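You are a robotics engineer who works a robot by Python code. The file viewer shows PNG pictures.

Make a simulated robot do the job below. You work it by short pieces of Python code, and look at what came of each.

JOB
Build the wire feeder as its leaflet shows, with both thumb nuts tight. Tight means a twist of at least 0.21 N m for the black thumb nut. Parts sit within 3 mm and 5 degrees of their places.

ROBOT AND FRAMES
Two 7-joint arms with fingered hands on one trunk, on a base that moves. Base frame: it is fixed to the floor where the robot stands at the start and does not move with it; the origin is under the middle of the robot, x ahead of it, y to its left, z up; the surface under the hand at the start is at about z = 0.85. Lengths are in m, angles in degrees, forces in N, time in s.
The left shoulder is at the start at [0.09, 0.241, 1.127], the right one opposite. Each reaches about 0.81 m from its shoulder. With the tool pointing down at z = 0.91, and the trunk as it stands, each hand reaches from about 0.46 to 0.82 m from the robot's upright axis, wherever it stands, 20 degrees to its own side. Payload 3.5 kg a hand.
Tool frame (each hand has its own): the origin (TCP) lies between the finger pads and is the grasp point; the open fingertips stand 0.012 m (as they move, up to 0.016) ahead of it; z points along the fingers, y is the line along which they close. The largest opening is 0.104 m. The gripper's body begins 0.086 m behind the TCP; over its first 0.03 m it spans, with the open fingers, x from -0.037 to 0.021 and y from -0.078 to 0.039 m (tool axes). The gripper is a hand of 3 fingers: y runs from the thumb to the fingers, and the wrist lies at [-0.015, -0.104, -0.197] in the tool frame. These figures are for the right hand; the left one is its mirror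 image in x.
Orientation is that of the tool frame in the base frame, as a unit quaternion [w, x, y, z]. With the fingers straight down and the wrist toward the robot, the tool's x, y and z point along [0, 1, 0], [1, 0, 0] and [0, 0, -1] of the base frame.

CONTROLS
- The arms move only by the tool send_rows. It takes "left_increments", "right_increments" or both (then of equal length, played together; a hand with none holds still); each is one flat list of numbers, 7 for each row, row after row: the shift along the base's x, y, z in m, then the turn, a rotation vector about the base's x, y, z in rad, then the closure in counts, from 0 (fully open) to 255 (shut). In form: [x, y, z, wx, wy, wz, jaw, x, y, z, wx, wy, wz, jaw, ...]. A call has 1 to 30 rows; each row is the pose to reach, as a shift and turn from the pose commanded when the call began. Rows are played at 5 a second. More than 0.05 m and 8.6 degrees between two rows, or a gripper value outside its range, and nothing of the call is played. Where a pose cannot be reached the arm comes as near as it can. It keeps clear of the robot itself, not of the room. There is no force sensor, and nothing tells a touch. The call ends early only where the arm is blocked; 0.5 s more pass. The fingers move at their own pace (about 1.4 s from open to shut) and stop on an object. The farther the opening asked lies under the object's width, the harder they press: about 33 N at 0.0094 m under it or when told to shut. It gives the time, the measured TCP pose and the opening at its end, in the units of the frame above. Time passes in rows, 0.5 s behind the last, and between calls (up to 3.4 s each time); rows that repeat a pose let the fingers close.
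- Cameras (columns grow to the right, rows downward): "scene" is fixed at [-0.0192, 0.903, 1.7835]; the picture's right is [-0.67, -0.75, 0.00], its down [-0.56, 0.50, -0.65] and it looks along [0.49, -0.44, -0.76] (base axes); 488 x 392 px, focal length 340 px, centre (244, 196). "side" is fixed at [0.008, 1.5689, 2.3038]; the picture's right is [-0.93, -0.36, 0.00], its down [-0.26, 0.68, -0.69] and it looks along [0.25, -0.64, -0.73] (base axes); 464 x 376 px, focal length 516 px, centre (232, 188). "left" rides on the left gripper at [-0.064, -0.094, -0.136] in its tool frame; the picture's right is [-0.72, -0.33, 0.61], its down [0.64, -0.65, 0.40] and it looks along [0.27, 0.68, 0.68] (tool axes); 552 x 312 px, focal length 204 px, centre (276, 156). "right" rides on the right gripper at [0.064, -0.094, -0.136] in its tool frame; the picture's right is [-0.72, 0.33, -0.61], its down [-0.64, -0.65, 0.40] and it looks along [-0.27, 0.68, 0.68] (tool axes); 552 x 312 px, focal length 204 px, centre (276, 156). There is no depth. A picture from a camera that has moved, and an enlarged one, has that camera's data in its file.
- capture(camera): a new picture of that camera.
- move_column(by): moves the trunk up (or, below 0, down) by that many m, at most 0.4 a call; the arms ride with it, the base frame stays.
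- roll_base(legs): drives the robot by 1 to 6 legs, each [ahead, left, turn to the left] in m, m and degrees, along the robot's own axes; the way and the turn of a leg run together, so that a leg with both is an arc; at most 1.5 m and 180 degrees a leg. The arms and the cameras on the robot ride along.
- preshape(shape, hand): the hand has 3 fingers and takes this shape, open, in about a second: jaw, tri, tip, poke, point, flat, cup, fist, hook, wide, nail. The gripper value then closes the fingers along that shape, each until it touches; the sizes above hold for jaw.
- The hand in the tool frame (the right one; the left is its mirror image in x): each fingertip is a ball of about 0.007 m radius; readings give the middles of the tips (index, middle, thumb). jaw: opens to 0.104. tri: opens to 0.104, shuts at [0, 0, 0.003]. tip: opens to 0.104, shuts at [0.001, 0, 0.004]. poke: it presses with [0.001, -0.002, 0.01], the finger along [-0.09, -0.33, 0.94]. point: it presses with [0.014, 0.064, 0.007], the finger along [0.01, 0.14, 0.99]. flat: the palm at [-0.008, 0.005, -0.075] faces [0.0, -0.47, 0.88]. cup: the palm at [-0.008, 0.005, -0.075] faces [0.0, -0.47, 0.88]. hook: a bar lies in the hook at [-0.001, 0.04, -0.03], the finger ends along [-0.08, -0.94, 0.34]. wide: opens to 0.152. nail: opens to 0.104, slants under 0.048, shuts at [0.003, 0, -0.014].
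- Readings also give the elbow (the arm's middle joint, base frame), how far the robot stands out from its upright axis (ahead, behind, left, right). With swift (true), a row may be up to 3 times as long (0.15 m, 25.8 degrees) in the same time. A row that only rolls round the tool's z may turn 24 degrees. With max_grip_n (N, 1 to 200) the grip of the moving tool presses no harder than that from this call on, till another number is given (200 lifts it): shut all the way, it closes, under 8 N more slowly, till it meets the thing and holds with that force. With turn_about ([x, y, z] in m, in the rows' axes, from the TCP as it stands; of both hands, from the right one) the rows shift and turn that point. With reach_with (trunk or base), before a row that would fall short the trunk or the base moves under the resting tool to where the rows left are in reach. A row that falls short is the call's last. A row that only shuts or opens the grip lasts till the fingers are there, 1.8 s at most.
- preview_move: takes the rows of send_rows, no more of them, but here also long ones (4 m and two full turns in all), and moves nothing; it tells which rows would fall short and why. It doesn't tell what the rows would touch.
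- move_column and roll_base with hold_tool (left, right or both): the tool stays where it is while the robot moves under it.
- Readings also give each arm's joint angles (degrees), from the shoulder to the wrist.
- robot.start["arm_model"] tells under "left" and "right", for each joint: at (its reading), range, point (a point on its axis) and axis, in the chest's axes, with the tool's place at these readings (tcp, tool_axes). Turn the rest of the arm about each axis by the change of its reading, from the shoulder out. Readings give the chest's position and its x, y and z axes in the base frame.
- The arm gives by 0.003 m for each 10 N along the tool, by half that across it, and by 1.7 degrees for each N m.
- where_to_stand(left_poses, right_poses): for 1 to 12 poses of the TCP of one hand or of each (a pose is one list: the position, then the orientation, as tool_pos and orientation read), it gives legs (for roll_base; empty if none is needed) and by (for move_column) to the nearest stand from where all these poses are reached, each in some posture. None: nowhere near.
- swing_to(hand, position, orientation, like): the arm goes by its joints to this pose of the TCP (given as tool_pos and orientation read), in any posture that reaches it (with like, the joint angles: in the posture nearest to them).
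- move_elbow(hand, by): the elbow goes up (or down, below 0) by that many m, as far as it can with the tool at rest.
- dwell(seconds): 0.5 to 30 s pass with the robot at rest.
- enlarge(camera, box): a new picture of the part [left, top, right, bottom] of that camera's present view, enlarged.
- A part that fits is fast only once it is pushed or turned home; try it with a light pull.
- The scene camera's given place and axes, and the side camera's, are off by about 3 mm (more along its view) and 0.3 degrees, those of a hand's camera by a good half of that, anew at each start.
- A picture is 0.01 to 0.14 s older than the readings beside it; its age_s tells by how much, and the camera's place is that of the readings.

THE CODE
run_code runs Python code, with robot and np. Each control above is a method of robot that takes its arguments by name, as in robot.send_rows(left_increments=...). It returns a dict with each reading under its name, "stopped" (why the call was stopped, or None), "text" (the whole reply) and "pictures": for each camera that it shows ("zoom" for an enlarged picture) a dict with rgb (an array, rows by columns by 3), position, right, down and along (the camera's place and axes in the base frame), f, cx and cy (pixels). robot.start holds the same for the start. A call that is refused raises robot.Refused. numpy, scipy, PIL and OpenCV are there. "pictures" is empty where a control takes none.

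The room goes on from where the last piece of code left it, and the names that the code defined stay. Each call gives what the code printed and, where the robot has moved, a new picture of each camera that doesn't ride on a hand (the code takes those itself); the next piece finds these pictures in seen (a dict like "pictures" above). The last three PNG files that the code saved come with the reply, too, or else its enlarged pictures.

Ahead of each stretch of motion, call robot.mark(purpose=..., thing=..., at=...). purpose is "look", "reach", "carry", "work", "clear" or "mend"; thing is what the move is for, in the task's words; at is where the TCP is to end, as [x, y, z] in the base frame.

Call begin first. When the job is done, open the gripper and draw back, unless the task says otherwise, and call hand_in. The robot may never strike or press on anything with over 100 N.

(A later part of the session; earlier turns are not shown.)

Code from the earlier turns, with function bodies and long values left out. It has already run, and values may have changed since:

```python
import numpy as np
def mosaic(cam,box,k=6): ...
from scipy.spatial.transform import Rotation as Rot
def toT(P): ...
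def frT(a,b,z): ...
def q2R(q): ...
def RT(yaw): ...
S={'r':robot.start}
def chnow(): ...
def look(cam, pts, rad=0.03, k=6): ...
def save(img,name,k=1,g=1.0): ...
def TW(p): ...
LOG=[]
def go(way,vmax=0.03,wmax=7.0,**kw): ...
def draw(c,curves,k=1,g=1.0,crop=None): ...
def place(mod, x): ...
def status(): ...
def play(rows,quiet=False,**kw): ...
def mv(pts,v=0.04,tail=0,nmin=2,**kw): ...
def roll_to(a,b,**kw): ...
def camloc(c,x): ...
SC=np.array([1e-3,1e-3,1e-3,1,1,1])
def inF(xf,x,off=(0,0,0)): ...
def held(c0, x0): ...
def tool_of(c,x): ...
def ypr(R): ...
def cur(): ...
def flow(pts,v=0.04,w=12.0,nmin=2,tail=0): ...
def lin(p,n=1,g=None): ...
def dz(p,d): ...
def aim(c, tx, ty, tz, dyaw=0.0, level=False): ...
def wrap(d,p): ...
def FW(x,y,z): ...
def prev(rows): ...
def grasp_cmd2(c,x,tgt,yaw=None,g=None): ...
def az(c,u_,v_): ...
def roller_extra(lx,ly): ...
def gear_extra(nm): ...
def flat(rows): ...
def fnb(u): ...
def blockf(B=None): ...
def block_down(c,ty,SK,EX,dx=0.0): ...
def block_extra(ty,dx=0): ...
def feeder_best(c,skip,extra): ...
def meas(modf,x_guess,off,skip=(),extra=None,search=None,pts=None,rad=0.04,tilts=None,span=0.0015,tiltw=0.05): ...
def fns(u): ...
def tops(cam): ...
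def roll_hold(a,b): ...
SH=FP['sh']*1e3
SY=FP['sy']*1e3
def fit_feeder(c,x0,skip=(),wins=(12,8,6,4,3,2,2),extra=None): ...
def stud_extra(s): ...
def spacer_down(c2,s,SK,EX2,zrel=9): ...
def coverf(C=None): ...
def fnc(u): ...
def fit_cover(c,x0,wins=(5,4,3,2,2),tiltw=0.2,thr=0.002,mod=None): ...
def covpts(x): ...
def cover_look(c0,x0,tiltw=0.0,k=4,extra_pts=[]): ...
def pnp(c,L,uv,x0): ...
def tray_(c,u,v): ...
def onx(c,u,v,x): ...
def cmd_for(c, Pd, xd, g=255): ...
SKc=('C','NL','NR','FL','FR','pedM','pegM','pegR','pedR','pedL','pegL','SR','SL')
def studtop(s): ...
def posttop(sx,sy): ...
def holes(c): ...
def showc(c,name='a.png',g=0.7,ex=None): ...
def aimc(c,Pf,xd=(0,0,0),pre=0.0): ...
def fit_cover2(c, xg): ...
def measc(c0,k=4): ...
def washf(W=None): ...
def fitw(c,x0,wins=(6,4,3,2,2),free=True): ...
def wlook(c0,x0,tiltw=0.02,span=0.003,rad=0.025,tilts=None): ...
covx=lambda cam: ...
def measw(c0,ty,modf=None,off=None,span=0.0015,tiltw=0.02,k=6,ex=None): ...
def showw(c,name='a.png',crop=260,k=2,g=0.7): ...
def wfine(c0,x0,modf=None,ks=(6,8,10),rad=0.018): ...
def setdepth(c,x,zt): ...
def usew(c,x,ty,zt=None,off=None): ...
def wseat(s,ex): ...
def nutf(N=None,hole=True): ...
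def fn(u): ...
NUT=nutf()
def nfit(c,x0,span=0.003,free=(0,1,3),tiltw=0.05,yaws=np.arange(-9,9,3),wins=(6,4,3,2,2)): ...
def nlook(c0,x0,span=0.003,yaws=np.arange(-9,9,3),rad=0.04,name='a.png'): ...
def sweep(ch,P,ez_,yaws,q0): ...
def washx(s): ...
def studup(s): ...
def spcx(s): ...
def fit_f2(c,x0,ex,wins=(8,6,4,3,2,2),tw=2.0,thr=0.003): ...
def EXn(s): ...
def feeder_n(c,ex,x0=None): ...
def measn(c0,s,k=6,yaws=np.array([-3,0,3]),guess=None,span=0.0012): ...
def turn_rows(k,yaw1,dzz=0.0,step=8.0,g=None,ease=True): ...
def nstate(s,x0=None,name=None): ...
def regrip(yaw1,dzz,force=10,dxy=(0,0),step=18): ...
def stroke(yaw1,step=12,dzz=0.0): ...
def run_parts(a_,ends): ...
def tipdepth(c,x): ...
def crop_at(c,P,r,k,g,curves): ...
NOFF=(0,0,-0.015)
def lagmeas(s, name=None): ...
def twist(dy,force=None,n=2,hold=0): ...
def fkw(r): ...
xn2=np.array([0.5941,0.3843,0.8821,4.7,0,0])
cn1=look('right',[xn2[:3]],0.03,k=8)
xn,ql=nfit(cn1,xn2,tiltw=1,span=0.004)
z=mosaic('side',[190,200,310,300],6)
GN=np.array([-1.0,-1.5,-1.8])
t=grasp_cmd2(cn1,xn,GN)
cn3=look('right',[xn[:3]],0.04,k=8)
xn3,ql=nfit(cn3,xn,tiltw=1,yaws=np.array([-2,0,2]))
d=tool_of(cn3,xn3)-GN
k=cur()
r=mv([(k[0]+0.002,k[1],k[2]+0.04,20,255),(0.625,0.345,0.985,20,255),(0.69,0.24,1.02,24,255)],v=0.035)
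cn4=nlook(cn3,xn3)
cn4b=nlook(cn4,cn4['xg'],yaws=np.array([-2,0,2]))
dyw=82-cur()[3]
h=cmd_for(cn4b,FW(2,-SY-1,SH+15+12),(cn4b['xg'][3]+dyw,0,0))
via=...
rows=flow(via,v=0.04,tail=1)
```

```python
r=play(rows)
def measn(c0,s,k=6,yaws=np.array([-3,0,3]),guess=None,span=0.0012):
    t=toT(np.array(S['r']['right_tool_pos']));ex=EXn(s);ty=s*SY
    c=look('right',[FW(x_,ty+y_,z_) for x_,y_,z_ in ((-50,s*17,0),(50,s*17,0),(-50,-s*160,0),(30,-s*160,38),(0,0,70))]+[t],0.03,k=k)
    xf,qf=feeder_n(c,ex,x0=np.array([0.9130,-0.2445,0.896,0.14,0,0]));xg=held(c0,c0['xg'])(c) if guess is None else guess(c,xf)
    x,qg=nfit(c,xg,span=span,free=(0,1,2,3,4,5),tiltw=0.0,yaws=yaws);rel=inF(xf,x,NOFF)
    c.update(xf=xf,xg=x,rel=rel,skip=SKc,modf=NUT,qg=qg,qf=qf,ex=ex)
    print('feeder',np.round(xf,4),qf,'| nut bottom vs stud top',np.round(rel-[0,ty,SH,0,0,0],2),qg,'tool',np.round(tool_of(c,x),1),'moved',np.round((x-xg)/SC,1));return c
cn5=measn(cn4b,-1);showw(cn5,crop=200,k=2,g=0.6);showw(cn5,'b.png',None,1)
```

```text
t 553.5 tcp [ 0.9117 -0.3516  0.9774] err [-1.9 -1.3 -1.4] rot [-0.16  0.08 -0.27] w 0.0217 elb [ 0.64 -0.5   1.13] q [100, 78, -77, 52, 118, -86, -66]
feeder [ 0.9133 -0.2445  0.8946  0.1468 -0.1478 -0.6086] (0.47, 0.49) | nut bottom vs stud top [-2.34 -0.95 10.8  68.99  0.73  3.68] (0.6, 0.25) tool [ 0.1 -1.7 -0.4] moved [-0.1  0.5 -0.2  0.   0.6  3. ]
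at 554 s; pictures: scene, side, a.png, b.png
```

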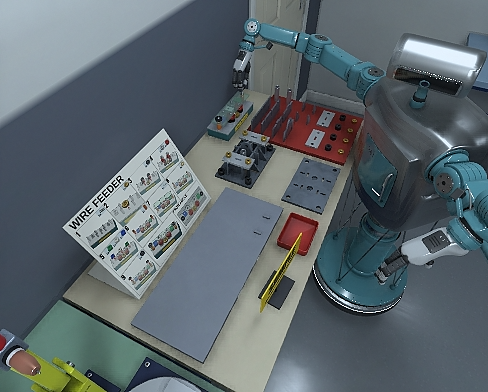

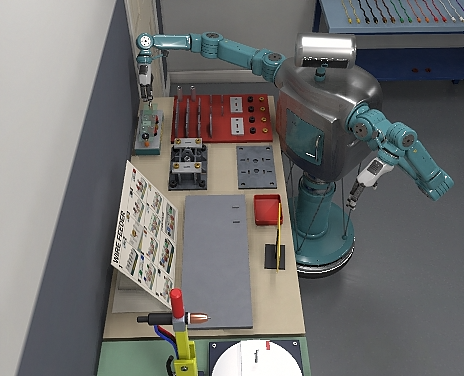

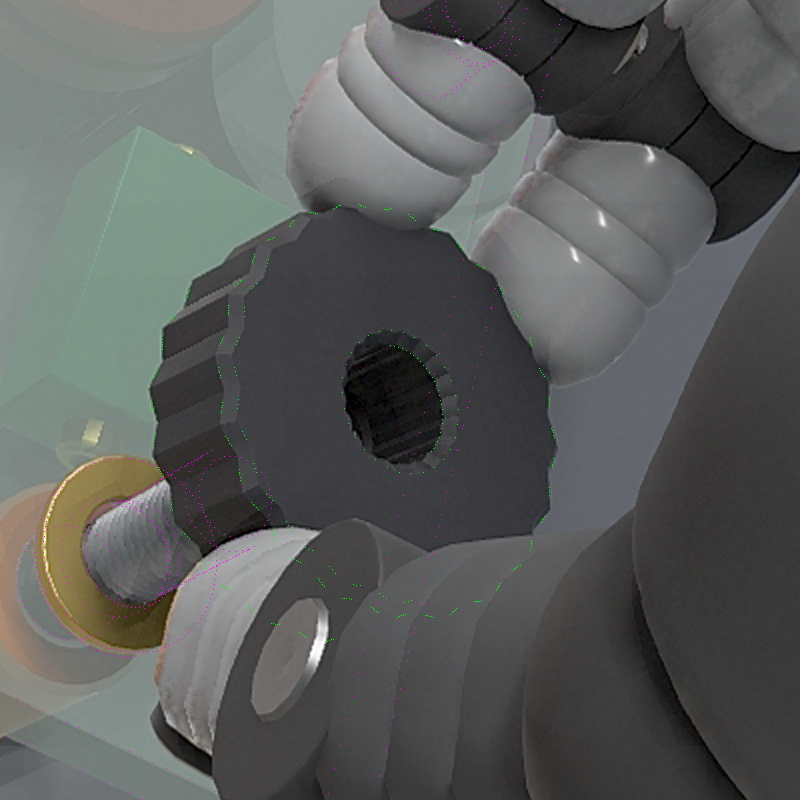

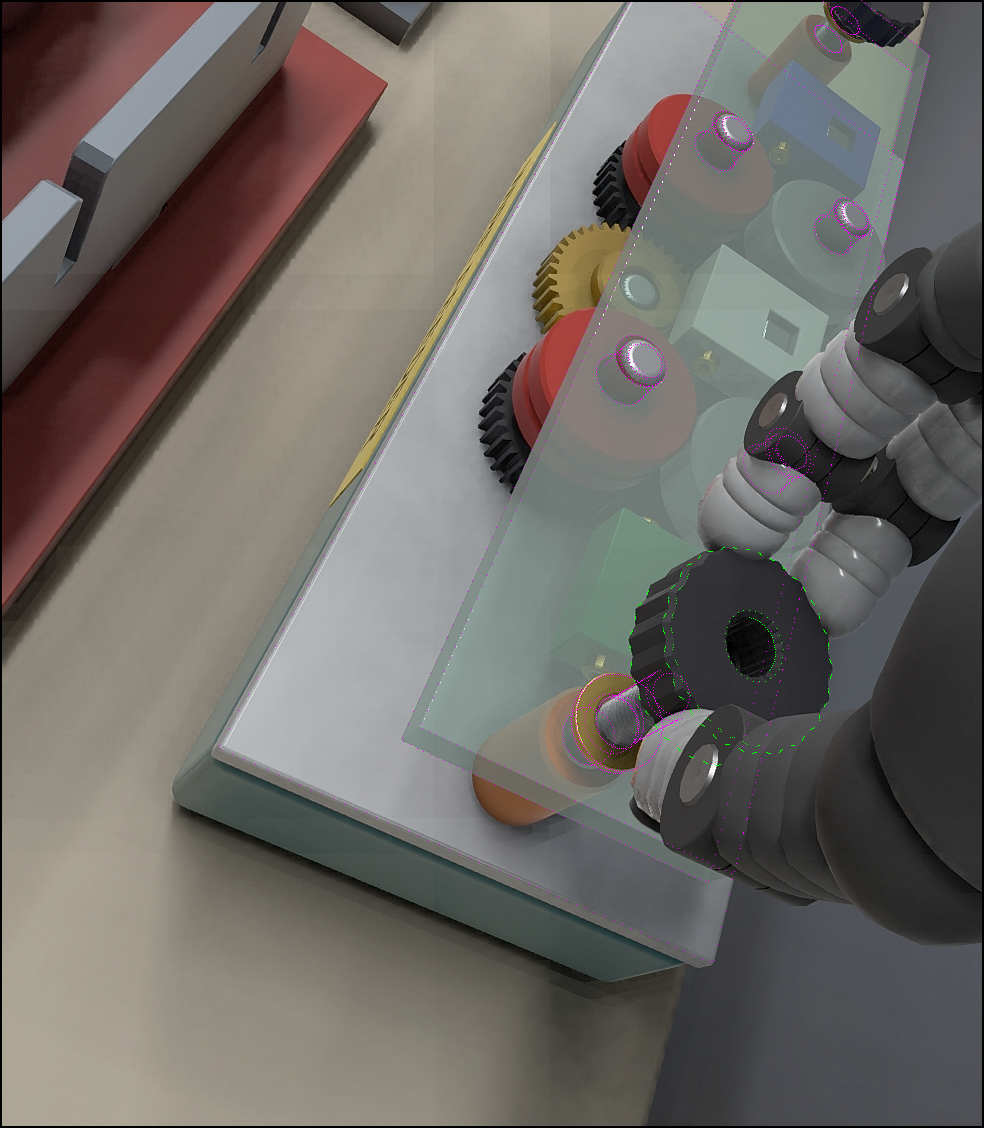

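```python
t=aim(cn5,0,-SY,SH+2.5,0,level=True);print(t);go([lin(dz(t,0.003),1),lin(t,1)])
cn6=measn(cn5,-1);showw(cn6,crop=200,k=2,g=0.6)
z=look('right',[FW(0,SY,45)],0.025,k=10);save(z['rgb'],'b.png',2,0.6)
```

```text
[  0.9151  -0.3491   0.9706  81.6848 255.      -1.456   -0.6207]
t 554.3 tcp [ 0.915  -0.3505  0.9696] err [-0.1 -1.4 -1. ] rot [ 0.1   0.32 -0.29] w 0.0217 elb [ 0.63 -0.51  1.13] q [98, 81, -77, 59, 118, -81, -66]
feeder [ 0.9132 -0.2434  0.8963  0.187  -0.18   -0.6093] (0.47, 0.5) | nut bottom vs stud top [ 0.24  0.71  2.64 69.    0.08  0.29] (0.56, 0.25) tool [ 0.2 -1.7 -0.5] moved [-0.  -0.   0.1 -0.   0.   0. ]
at 554 s; pictures: scene, side, a.png, b.png
```

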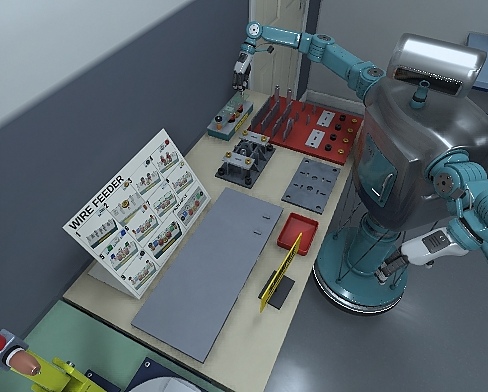

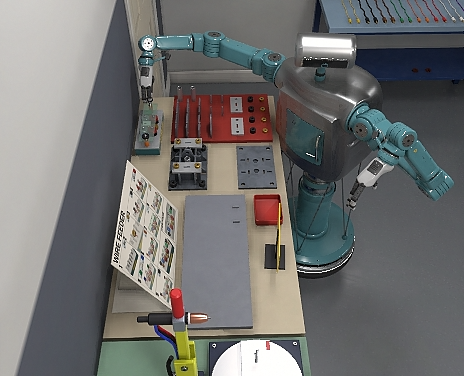

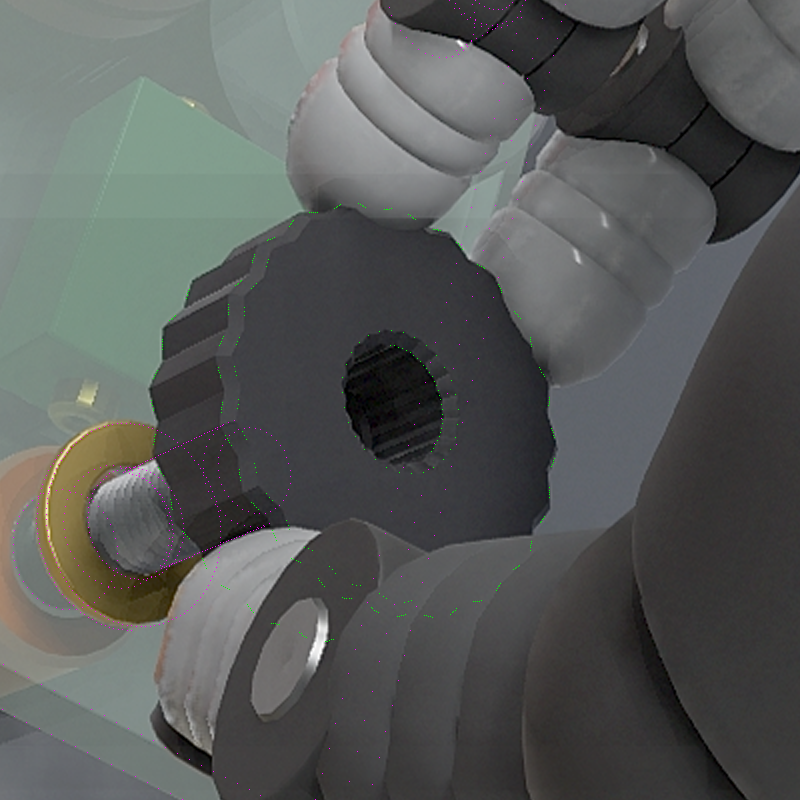

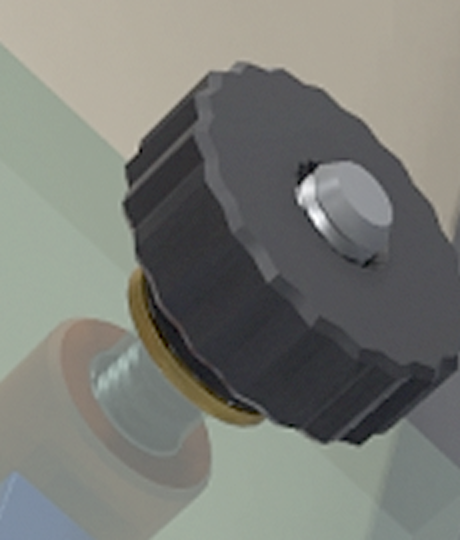

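```python
go([lin(aim(cn6,0,-SY,SH+0.5,0,level=True),1),lin(aim(cn6,0,-SY,SH-4,0,level=True),2)])
cn7=measn(cn6,-1)
assert abs(cn7['rel'][2]-(SH-4))<1.6 and np.hypot(*cn7['rel'][4:6])<2.5
k=cur();go([lin(dz(k,-(cn7['rel'][2]-(SH-13.3))/1000),3)])
cn8=measn(cn7,-1);showw(cn8,'b.png',crop=200,k=2,g=0.6);v0=nstate(-1,name='a.png');print(S['r']['right_fingertips'],cur())
```

```text
t 555.1 tcp [ 0.9133 -0.3503  0.9644] err [-1.5 -0.4  0.5] rot [ 0.39  0.09 -0.29] w 0.0217 elb [ 0.63 -0.51  1.13] q [97, 82, -78, 60, 119, -79, -66]
feeder [ 0.9134 -0.2429  0.8961  0.0893 -0.1937 -0.7323] (0.44, 0.5) | nut bottom vs stud top [-0.74 -0.1  -2.45 69.16  0.18 -0.8 ] (0.57, 0.24) tool [ 0.1 -1.7 -0.3] moved [ 0.1  0.1 -0.1  0.2 -0.1 -0.7]
t 556.1 tcp [ 0.9126 -0.3508  0.9553] err [-2.2 -1.   2.2] rot [ 0.47 -0.05 -0.29] w 0.0217 elb [ 0.64 -0.52  1.13] q [96, 82, -78, 60, 120, -78, -67]
feeder [ 0.9141 -0.2434  0.8958  0.1585 -0.1146 -0.6155] (0.4, 0.5) | nut bottom vs stud top [ -0.37  -0.42 -11.46  69.46   0.26   0.42] (0.59, 0.26) tool [-0.3 -1.8 -0.8] moved [ 0.3 -0.2  0.5  0.3  0.   1.4]
nut [ 0.9133 -0.3527  0.9561 -2.3869  0.0759 -0.1088] (0.55, 0.25) tool [-0.1 -2.  -1. ] phase world 15.6 in hand 6.2 tip depth (2.4, 0.83, 3.01)
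[[0.0096, 0.0176, 0.0043], [-0.0088, 0.0164, 0.0036], [-0.0002, -0.0197, 0.0032]] [  0.9148  -0.3499   0.9531  81.6881 255.      -1.7583  -0.5882]
at 556 s; pictures: scene, side, b.png, a.png
```

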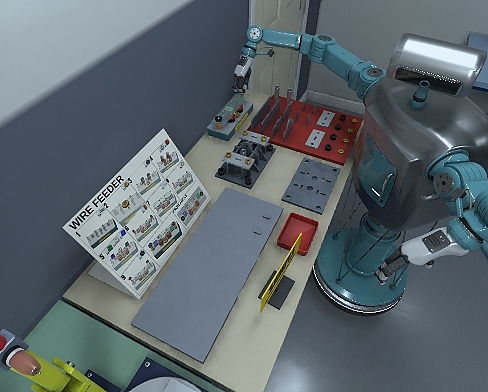

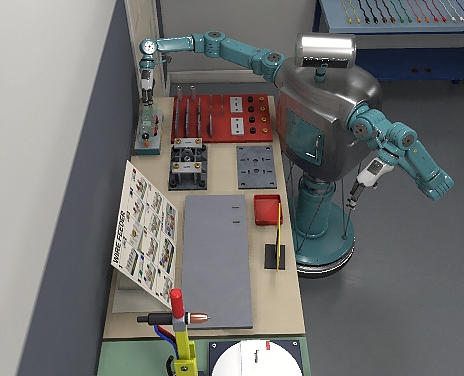

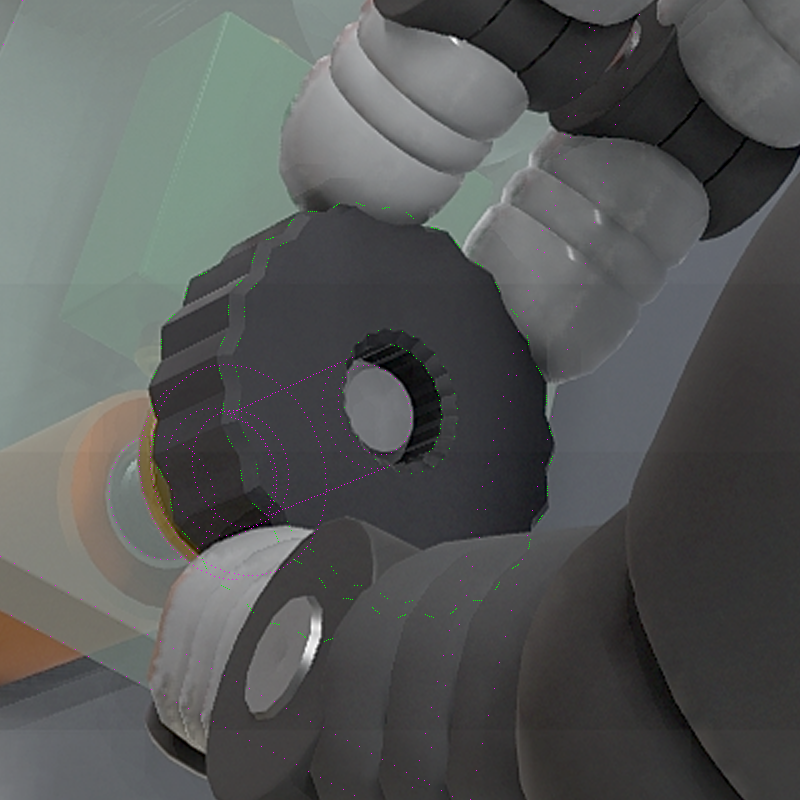

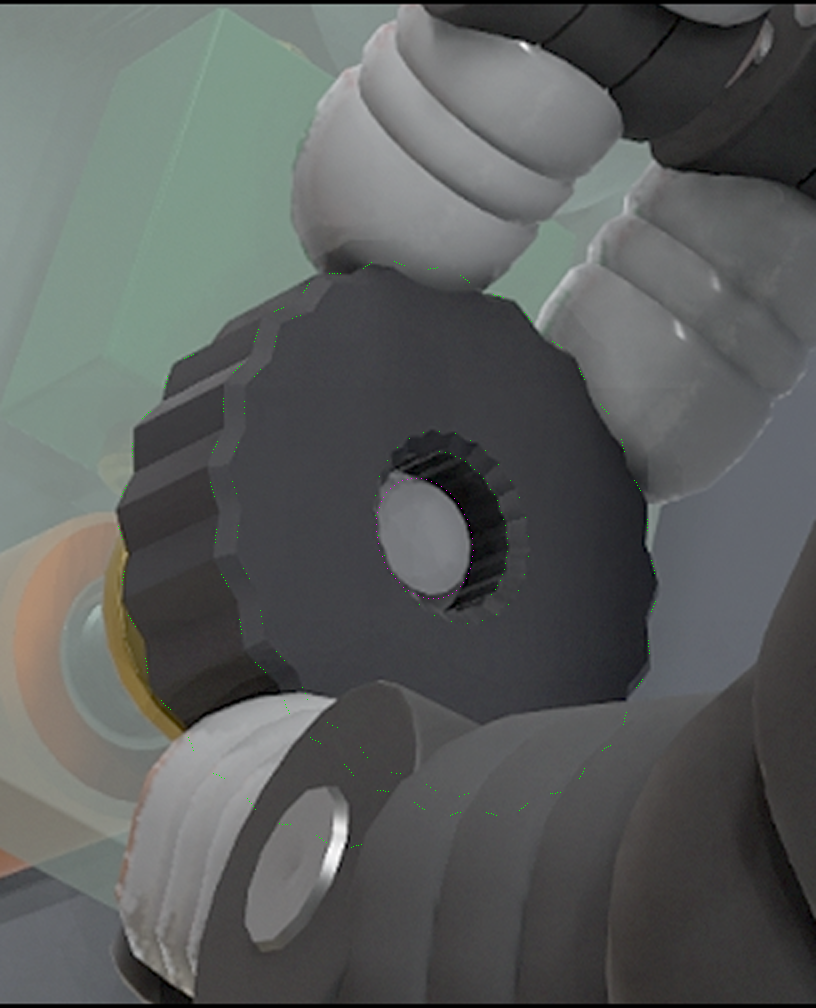

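```python
robot.mark(purpose='work',thing='black thumb nut',at=frT(*cur()[:3]).tolist())
AXT=np.array([0.0002,0.0,0.0])
r=play(prev(turn_rows(cur(),-60,dzz=0.0,step=8.3)));print(r['right_fingertips'])
v1=nstate(-1,name='a.png')
```

```text
t 560.3 tcp [ 0.9119 -0.3497  0.9542] err [-2.5  0.2  1.1] rot [ 0.18 -0.39 -0.33] w 0.0217 elb [ 0.66 -0.47  1.12] q [95, 72, -77, 86, 51, -110, 104]
[[0.0098, 0.0181, 0.004], [-0.01, 0.0191, 0.0036], [0.0019, -0.0192, 0.0032]]
nut [ 0.9129 -0.3482  0.9553  1.0393 -0.1554  0.1278] (0.6, 0.26) tool [ 0.8 -1.  -1.3] phase world 1.0 in hand 7.4 tip depth (1.88, 0.77, 2.98)
at 560 s; pictures: scene, side, a.png
```

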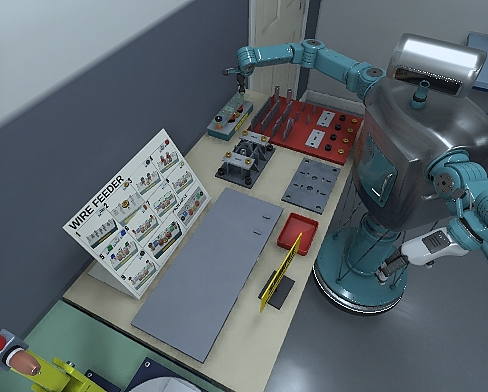

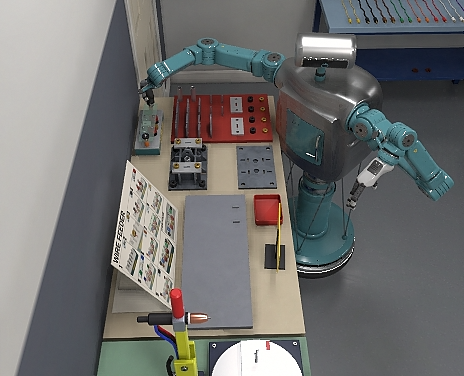

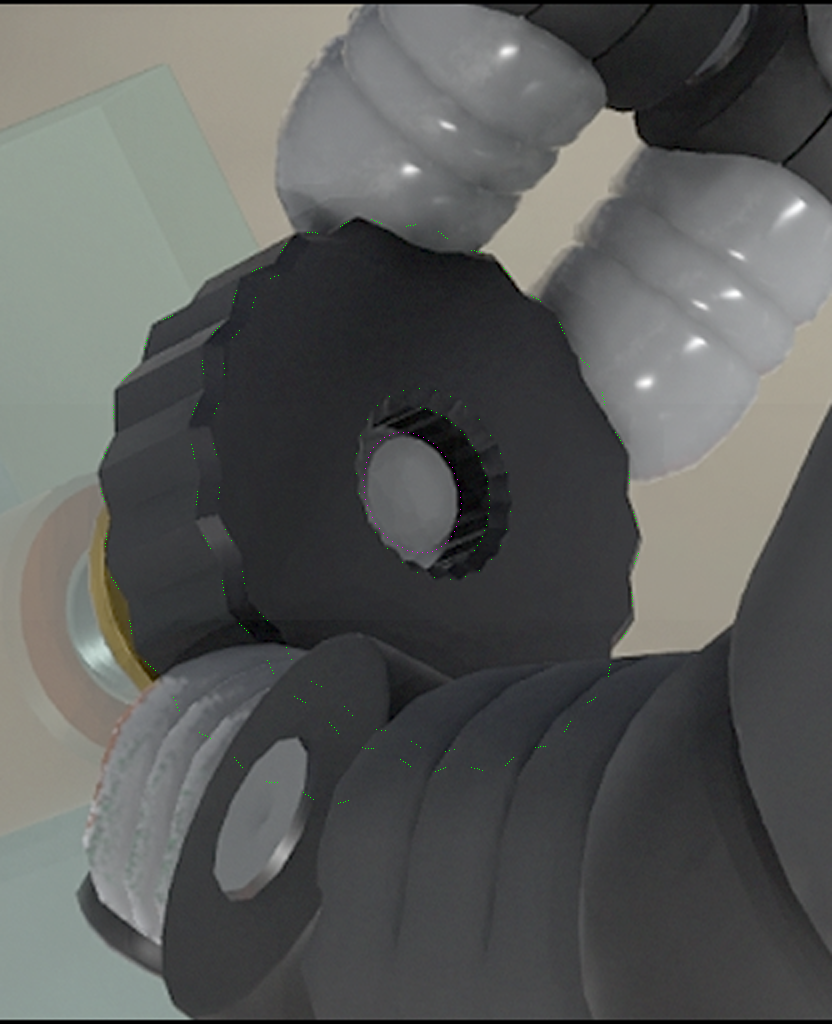

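```python
last=v1;dxy=np.zeros(2);dzz=-0.0003
def run_down(n,hi=83,lo=-59):
    global last,dxy,dzz
    for i in range(n):
        regrip(hi,dzz,force=10,dxy=dxy);a_=nstate(-1)
        assert abs(a_['depth']-last['depth'])<0.15 and a_['qg'][0]>0.35
        stroke(lo);b_=nstate(-1,name='a.png');last=b_
        got=a_['depth']-b_['depth'];print('   sank',round(got,2),'slip',round(wrap(b_['ph']-a_['ph'],18),1))
        if got<0.41: return True
        ea_=tool_of(a_,a_['xg'])-[-0.9,-1.8,-2.6];eb_=tool_of(b_,b_['xg'])-[-0.9,-1.8,-2.2]
        e=(toT(RT(hi)@ea_)+toT(RT(lo)@eb_))/2000
        dxy=np.clip(e[:2]*0.7,-0.0008,0.0008) if np.hypot(*e[:2])>0.0004 else np.zeros(2);dzz=float(np.clip(-0.0005+0.7*e[2],-0.001,0))
    return False
print(run_down(4))
```

```text
t 566.0 tcp [ 0.9133 -0.351   0.954 ] err [-1.1 -1.1  1.2] rot [ 0.2   0.3  -0.45] w 0.0201 elb [ 0.64 -0.5   1.13] q [92, 80, -73, 55, 119, -82, -68]
nut [ 0.9134 -0.3531  0.9553  0.9891  0.0415 -0.228 ] (0.58, 0.25) tool [-1.1 -2.  -2.2] phase world 1.0 in hand 8.3 tip depth (1.88, 0.87, 3.0)
t 569.2 tcp [ 0.9132 -0.3502  0.953 ] err [-1.3 -0.3  0.2] rot [ 0.16 -0.56 -0.68] w 0.0207 elb [ 0.66 -0.47  1.12] q [95, 74, -78, 88, 52, -108, 106]
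[[0.0087, 0.0166, 0.0039], [-0.0091, 0.0169, 0.0034], [0.0007, -0.02, 0.0033]]
nut [ 0.9122 -0.3482  0.9555  2.428  -0.0476  0.0554] (0.63, 0.25) tool [-0.1 -1.6 -2.1] phase world 2.4 in hand 8.1 tip depth (1.4, 0.97, 2.98)
   sank 0.48 slip -0.3
t 574.0 tcp [ 0.9133 -0.3512  0.9518] err [-1.5 -1.3 -0.3] rot [-0.11  0.03 -0.34] w 0.0233 elb [ 0.64 -0.5   1.13] q [97, 80, -79, 56, 120, -81, -68]
nut [ 0.9134 -0.3527  0.9558  2.1676  0.0626 -0.2229] (0.63, 0.25) tool [-0.7 -1.4 -3.3] phase world 2.2 in hand 9.4 tip depth (1.39, 0.98, 2.99)
t 577.0 tcp [ 0.9137 -0.3515  0.9519] err [-1.1 -1.6 -0.2] rot [ 0.16 -0.56 -0.68] w 0.0211 elb [ 0.66 -0.48  1.12] q [92, 73, -74, 88, 51, -108, 105]
[[0.0102, 0.0167, 0.0041], [-0.0083, 0.0172, 0.0042], [-0.0003, -0.0197, 0.0029]]
nut [ 0.9115 -0.3476  0.9545  2.3212 -0.0977  0.1058] (0.64, 0.25) tool [ 0.2 -1.6 -2.7] phase world 2.3 in hand 7.8 tip depth (0.91, 1.0, 2.99)
   sank 0.48 slip -1.5
t 582.3 tcp [ 0.9127 -0.3502  0.9517] err [-2.4 -0.6 -0.4] rot [ 0.06  0.22 -0.23] w 0.0209 elb [ 0.64 -0.5   1.12] q [90, 80, -70, 56, 118, -82, -68]
nut [ 0.9142 -0.3524  0.9541  1.3204  0.0019 -0.1199] (0.63, 0.24) tool [-1.3 -2.1 -2.6] phase world 1.3 in hand 8.6 tip depth (0.89, 0.98, 3.0)
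t 585.3 tcp [ 0.9146 -0.3504  0.9519] err [-0.5 -0.8 -0.2] rot [ 0.04 -0.57 -0.68] w 0.0197 elb [ 0.66 -0.47  1.12] q [92, 73, -74, 87, 51, -108, 105]
[[0.0092, 0.0157, 0.0047], [-0.009, 0.0171, 0.0041], [0.0013, -0.0212, 0.0036]]
nut [ 0.9113 -0.3482  0.9524  4.302  -0.1276  0.1209] (0.59, 0.24) tool [-0.8 -2.3 -1.9] phase world 4.3 in hand 10.0 tip depth (0.4, 0.9, 3.0)
   sank 0.49 slip 1.4
t 590.4 tcp [ 0.9129 -0.3514  0.952 ] err [-2.2 -1.8  0.5] rot [ 0.11 -0.03 -0.23] w 0.0207 elb [ 0.64 -0.5   1.12] q [90, 80, -71, 56, 118, -81, -68]
nut [ 0.913  -0.3524  0.9534  4.323   0.0627 -0.2298] (0.63, 0.25) tool [-0.4 -2.  -2.7] phase world 4.3 in hand 11.5 tip depth (0.4, 0.97, 3.0)
t 593.5 tcp [ 0.9129 -0.3517  0.9517] err [-2.2 -2.1  0.2] rot [ 0.15 -0.45 -0.68] w 0.0212 elb [ 0.66 -0.48  1.12] q [93, 73, -76, 87, 52, -108, 105]
[[0.009, 0.0166, 0.0037], [-0.0095, 0.0171, 0.0041], [0.001, -0.0204, 0.0038]]
nut [ 0.9116 -0.3467  0.9521 -8.5061 -0.0547  0.0412] (0.62, 0.25) tool [ 0.1 -1.4 -2.6] phase world 9.5 in hand 15.1 tip depth (-0.08, 1.0, 3.0)
   sank 0.48 slip 3.6
False
at 594 s; pictures: scene, side, a.png
```

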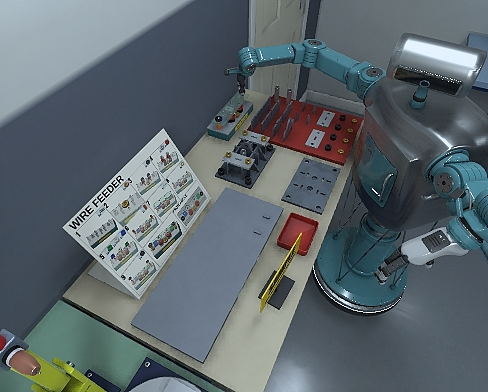

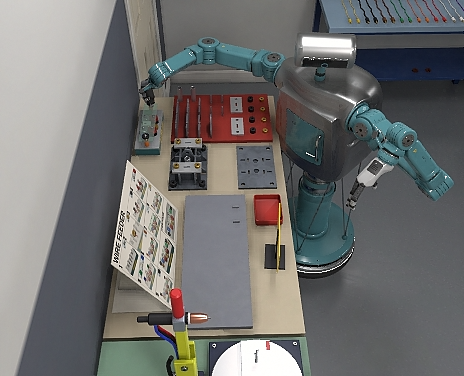

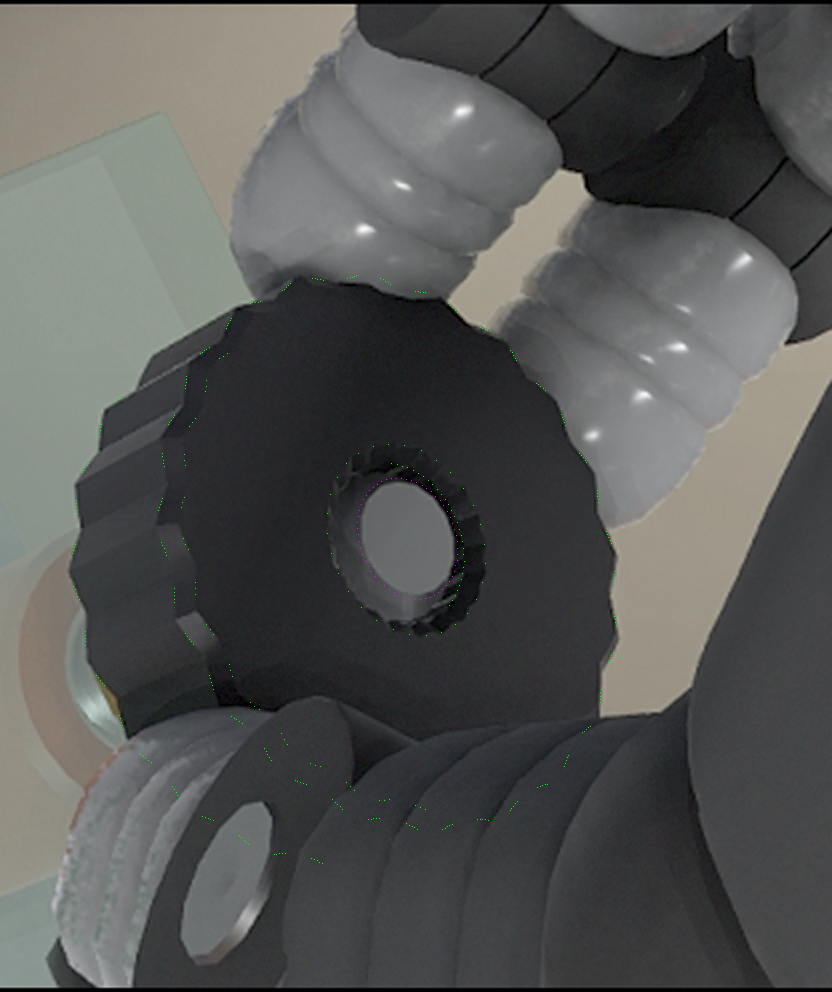

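```python
print(run_down(5))
```

```text
t 598.3 tcp [ 0.9124 -0.3512  0.9513] err [-2.7 -1.6  0.1] rot [ 0.14  0.08 -0.23] w 0.0238 elb [ 0.64 -0.5   1.12] q [94, 80, -76, 56, 120, -81, -69]
nut [ 0.9132 -0.3525  0.953  -8.3702 -0.072  -0.3221] (0.57, 0.25) tool [-0.5 -1.2 -2.7] phase world 9.6 in hand 16.8 tip depth (-0.09, 0.97, 2.99)
t 601.3 tcp [ 0.9129 -0.3508  0.9513] err [-2.2 -1.2  0.1] rot [ 0.37 -0.32 -0.42] w 0.0229 elb [ 0.66 -0.48  1.12] q [90, 73, -73, 87, 51, -108, 105]
[[0.009, 0.0166, 0.0037], [-0.0074, 0.0185, 0.0035], [0.0011, -0.0205, 0.0034]]
nut [ 0.912  -0.3473  0.9523 -7.1993 -0.0806  0.2912] (0.57, 0.25) tool [-0.1 -1.3 -2.2] phase world 10.8 in hand 16.3 tip depth (-0.57, 1.0, 3.0)
   sank 0.48 slip -0.5
t 606.8 tcp [ 0.9125 -0.3508  0.9508] err [-2.9 -1.4  0.1] rot [ 0.39  0.13 -0.34] w 0.0226 elb [ 0.64 -0.5   1.12] q [88, 79, -68, 55, 118, -82, -68]
nut [ 0.9131 -0.3526  0.9524 -7.1369  0.0207 -0.3454] (0.61, 0.25) tool [-0.6 -1.7 -2.8] phase world 10.9 in hand 0.1 tip depth (-0.59, 0.95, 3.0)
t 609.9 tcp [ 0.9138 -0.3495  0.9508] err [-1.6 -0.1  0.1] rot [-0.2  -0.36 -0.68] w 0.0222 elb [ 0.66 -0.47  1.11] q [83, 72, -64, 87, 47, -110, 104]
[[0.0088, 0.0181, 0.0044], [-0.01, 0.0183, 0.0031], [-0.0002, -0.0202, 0.0036]]
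nut [ 0.9122 -0.3484  0.9514 -3.4912 -0.0427  0.1861] (0.58, 0.26) tool [-1.2 -0.8 -2.1] phase world 14.5 in hand 2.2 tip depth (-1.07, 0.98, 3.0)
   sank 0.48 slip 2.1
t 615.1 tcp [ 0.9136 -0.3503  0.95  ] err [-1.8 -0.6 -0.2] rot [ 0.08 -0.14 -0.23] w 0.0239 elb [ 0.64 -0.5   1.12] q [82, 79, -61, 56, 115, -82, -68]
nut [ 0.913  -0.3529  0.9513 -3.5082  0.0163 -0.1432] (0.55, 0.24) tool [-0.6 -2.8 -2.1] phase world 14.5 in hand 3.8 tip depth (-1.05, 0.95, 2.99)
t 618.1 tcp [ 0.9141 -0.3518  0.9496] err [-1.2 -2.1 -0.6] rot [ 0.04 -0.57 -0.42] w 0.0234 elb [ 0.66 -0.47  1.11] q [84, 72, -64, 87, 48, -110, 103]
[[0.0085, 0.0159, 0.0045], [-0.009, 0.0166, 0.0033], [0.0008, -0.0206, 0.0035]]
nut [ 0.9109 -0.3475  0.9523  3.6186 -0.1499  0.1021] (0.58, 0.25) tool [-0.5 -2.  -2.2] phase world 3.6 in hand 9.1 tip depth (-1.53, 0.88, 2.99)
   sank 0.48 slip 5.3
t 622.9 tcp [ 0.9127 -0.3481  0.9497] err [-2.6  1.6  0.2] rot [ 0.28  0.16 -0.23] w 0.0203 elb [ 0.64 -0.5   1.12] q [87, 79, -68, 56, 117, -82, -68]
nut [ 0.9128 -0.3529  0.9508  3.6847  0.1228 -0.2261] (0.62, 0.24) tool [-0.4 -3.4 -2.5] phase world 3.7 in hand 10.9 tip depth (-1.55, 0.92, 2.99)
t 626.0 tcp [ 0.9157 -0.3518  0.9494] err [ 0.4 -2.1 -0.1] rot [ 0.25 -0.33 -0.42] w 0.0224 elb [ 0.66 -0.47  1.11] q [85, 73, -67, 87, 48, -110, 104]
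[[0.0085, 0.0158, 0.0038], [-0.0078, 0.0157, 0.0043], [0.0001, -0.0208, 0.0015]]
nut [ 0.9118 -0.3489  0.9506  6.2759 -0.0881  0.0969] (0.59, 0.24) tool [-0.2 -2.6 -2.3] phase world 6.3 in hand 11.8 tip depth (-2.04, 0.92, 2.99)
   sank 0.49 slip 0.9
t 630.9 tcp [ 0.9131 -0.3507  0.949 ] err [-2.3 -1.  -0. ] rot [ 0.42  0.25 -0.11] w 0.0263 elb [ 0.64 -0.5   1.12] q [90, 80, -71, 56, 118, -82, -68]
nut [ 0.9134 -0.3524  0.951   6.272  -0.0144 -0.2796] (0.57, 0.25) tool [-0.3 -2.5 -2.2] phase world 6.3 in hand 13.2 tip depth (-2.04, 0.83, 2.99)
t 633.9 tcp [ 0.9133 -0.3511  0.9486] err [-2.  -1.4 -0.4] rot [-0.1  -0.24 -0.58] w 0.0247 elb [ 0.66 -0.47  1.11] q [86, 72, -67, 87, 48, -110, 104]
[[0.0089, 0.0178, 0.0043], [-0.0094, 0.0179, 0.003], [0.0006, -0.0211, 0.0035]]
nut [ 0.9124 -0.3491  0.9506 -7.1315 -0.073   0.1111] (0.6, 0.25) tool [-0.2 -1.8 -2. ] phase world 10.9 in hand 16.5 tip depth (-2.53, 0.9, 2.99)
   sank 0.49 slip 3.2
False
at 634 s; pictures: scene, side, a.png
```

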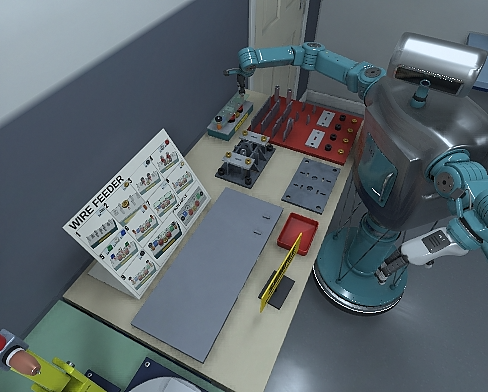

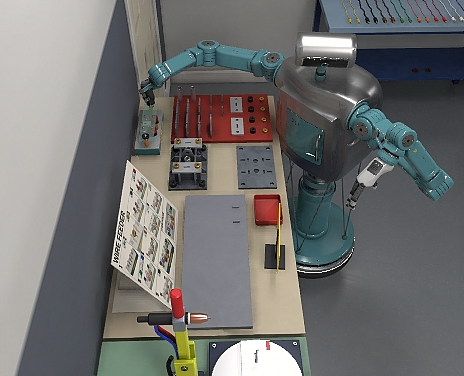

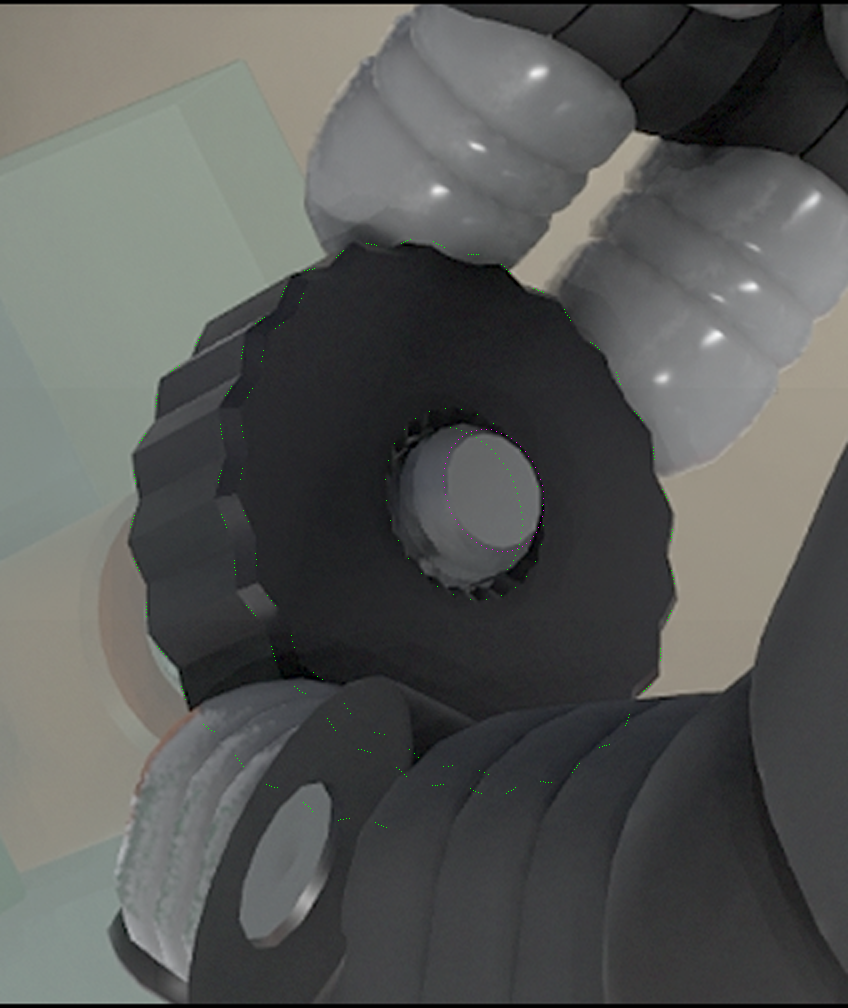

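```python
def lagrow():
    p,R,g,r=LOG[-1];pf,Rf,_,_=fkw(r);pr=np.array(r['right_tool_pos']);Rr=q2R(r['right_orientation'])
    f=lambda A,B:np.degrees(R.T@Rot.from_matrix(A@B.T).as_rotvec())
    a=(f(Rr,R)+f(Rf,R))/2;s=1000*R.T@((pr+pf)/2-p);print('   yaw %.0f lag (tool axes)'%ypr(R)[0],np.round(a,2),'shift',np.round(s,1));return a
regrip(83,dzz,force=32,dxy=dxy);w0=nstate(-1);lagrow()
stroke(28);w1=nstate(-1);lagrow();N1_=lagmeas(-1)
print('wind-up',round(wrap(w1['ph']-w0['ph'],18),1))
stroke(-4);w2=nstate(-1,name='a.png');lagrow();N2_=lagmeas(-1,'b.png')
print('wind-up',round(wrap(w2['ph']-w1['ph']-5,18)+5,1),'lag change',np.round(N2_[1]-N1_[1],2))
```

```text
t 639.0 tcp [ 0.9147 -0.3495  0.9481] err [-0.6  0.2 -0.2] rot [ 0.11 -0.03 -0.34] w 0.0188 elb [ 0.64 -0.5   1.12] q [88, 79, -68, 56, 117, -81, -68]
nut [ 0.9134 -0.353   0.9506 -5.929  -0.0218 -0.2089] (0.54, 0.25) tool [ 0.2 -2.7 -2.8] phase world 12.1 in hand 1.4 tip depth (-2.51, 0.8, 2.99)
   yaw 83 lag (tool axes) [-0.09  0.05  0.31] shift [ 0.6 -0.5  0.2]
t 640.6 tcp [ 0.9141 -0.3498  0.9482] err [-1.3 -0.1 -0.1] rot [ 0.25 -0.23 -0.02] w 0.0179 elb [ 0.59 -0.56  1.14] q [81, 95, -68, 92, 85, -54, 12]
[[0.0072, 0.015, 0.0038], [-0.0095, 0.0154, 0.0034], [-0.002, -0.0198, 0.0019]]
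nut [ 0.9105 -0.3516  0.9505 -1.9641 -0.1703  0.0103] (0.56, 0.25) tool [-1.7 -2.4 -2.8] phase world 16.0 in hand 6.2 tip depth (-2.66, 0.77, 2.98)
   yaw 28 lag (tool axes) [-0.28  0.17  0.12] shift [ 0.  -1.3  0.3]
feeder [ 0.9114 -0.2429  0.8947  0.1872 -0.0978 -0.5014] (0.47, 0.55) | hand in feeder [   2.75 -107.06   53.27] turn vs command [ 0.35  0.27 -0.21] q [80.6, 94.6, -68.4, 91.9, 84.7, -54.4, 11.9]
wind-up 4.8
t 641.9 tcp [ 0.9128 -0.3492  0.9481] err [-2.5  0.5 -0.2] rot [ 0.36 -0.58 -0.17] w 0.0179 elb [ 0.6  -0.55  1.14] q [79, 91, -66, 100, 60, -70, 58]
[[0.0066, 0.0152, 0.0041], [-0.0107, 0.0144, 0.0031], [-0.0007, -0.0206, 0.0019]]
nut [ 0.9107 -0.3499  0.9495  0.2719 -0.2623  0.1029] (0.51, 0.24) tool [-1.5 -2.3 -2.6] phase world 0.3 in hand 4.3 tip depth (-2.79, 0.73, 2.98)
   yaw -4 lag (tool axes) [-0.52  0.44  0.16] shift [-0.4 -1.4  0.3]
feeder [ 0.9111 -0.2415  0.8939  0.2745 -0.0632 -0.4416] (0.49, 0.52) | hand in feeder [   1.6  -107.73   54.1 ] turn vs command [ 0.42 -0.14 -0.44] q [79.2, 91.3, -65.7, 100.0, 60.1, -70.0, 57.9]
wind-up -1.9 lag change [ 0.07 -0.41 -0.23]
at 642 s; pictures: scene, side, a.png, b.png
```

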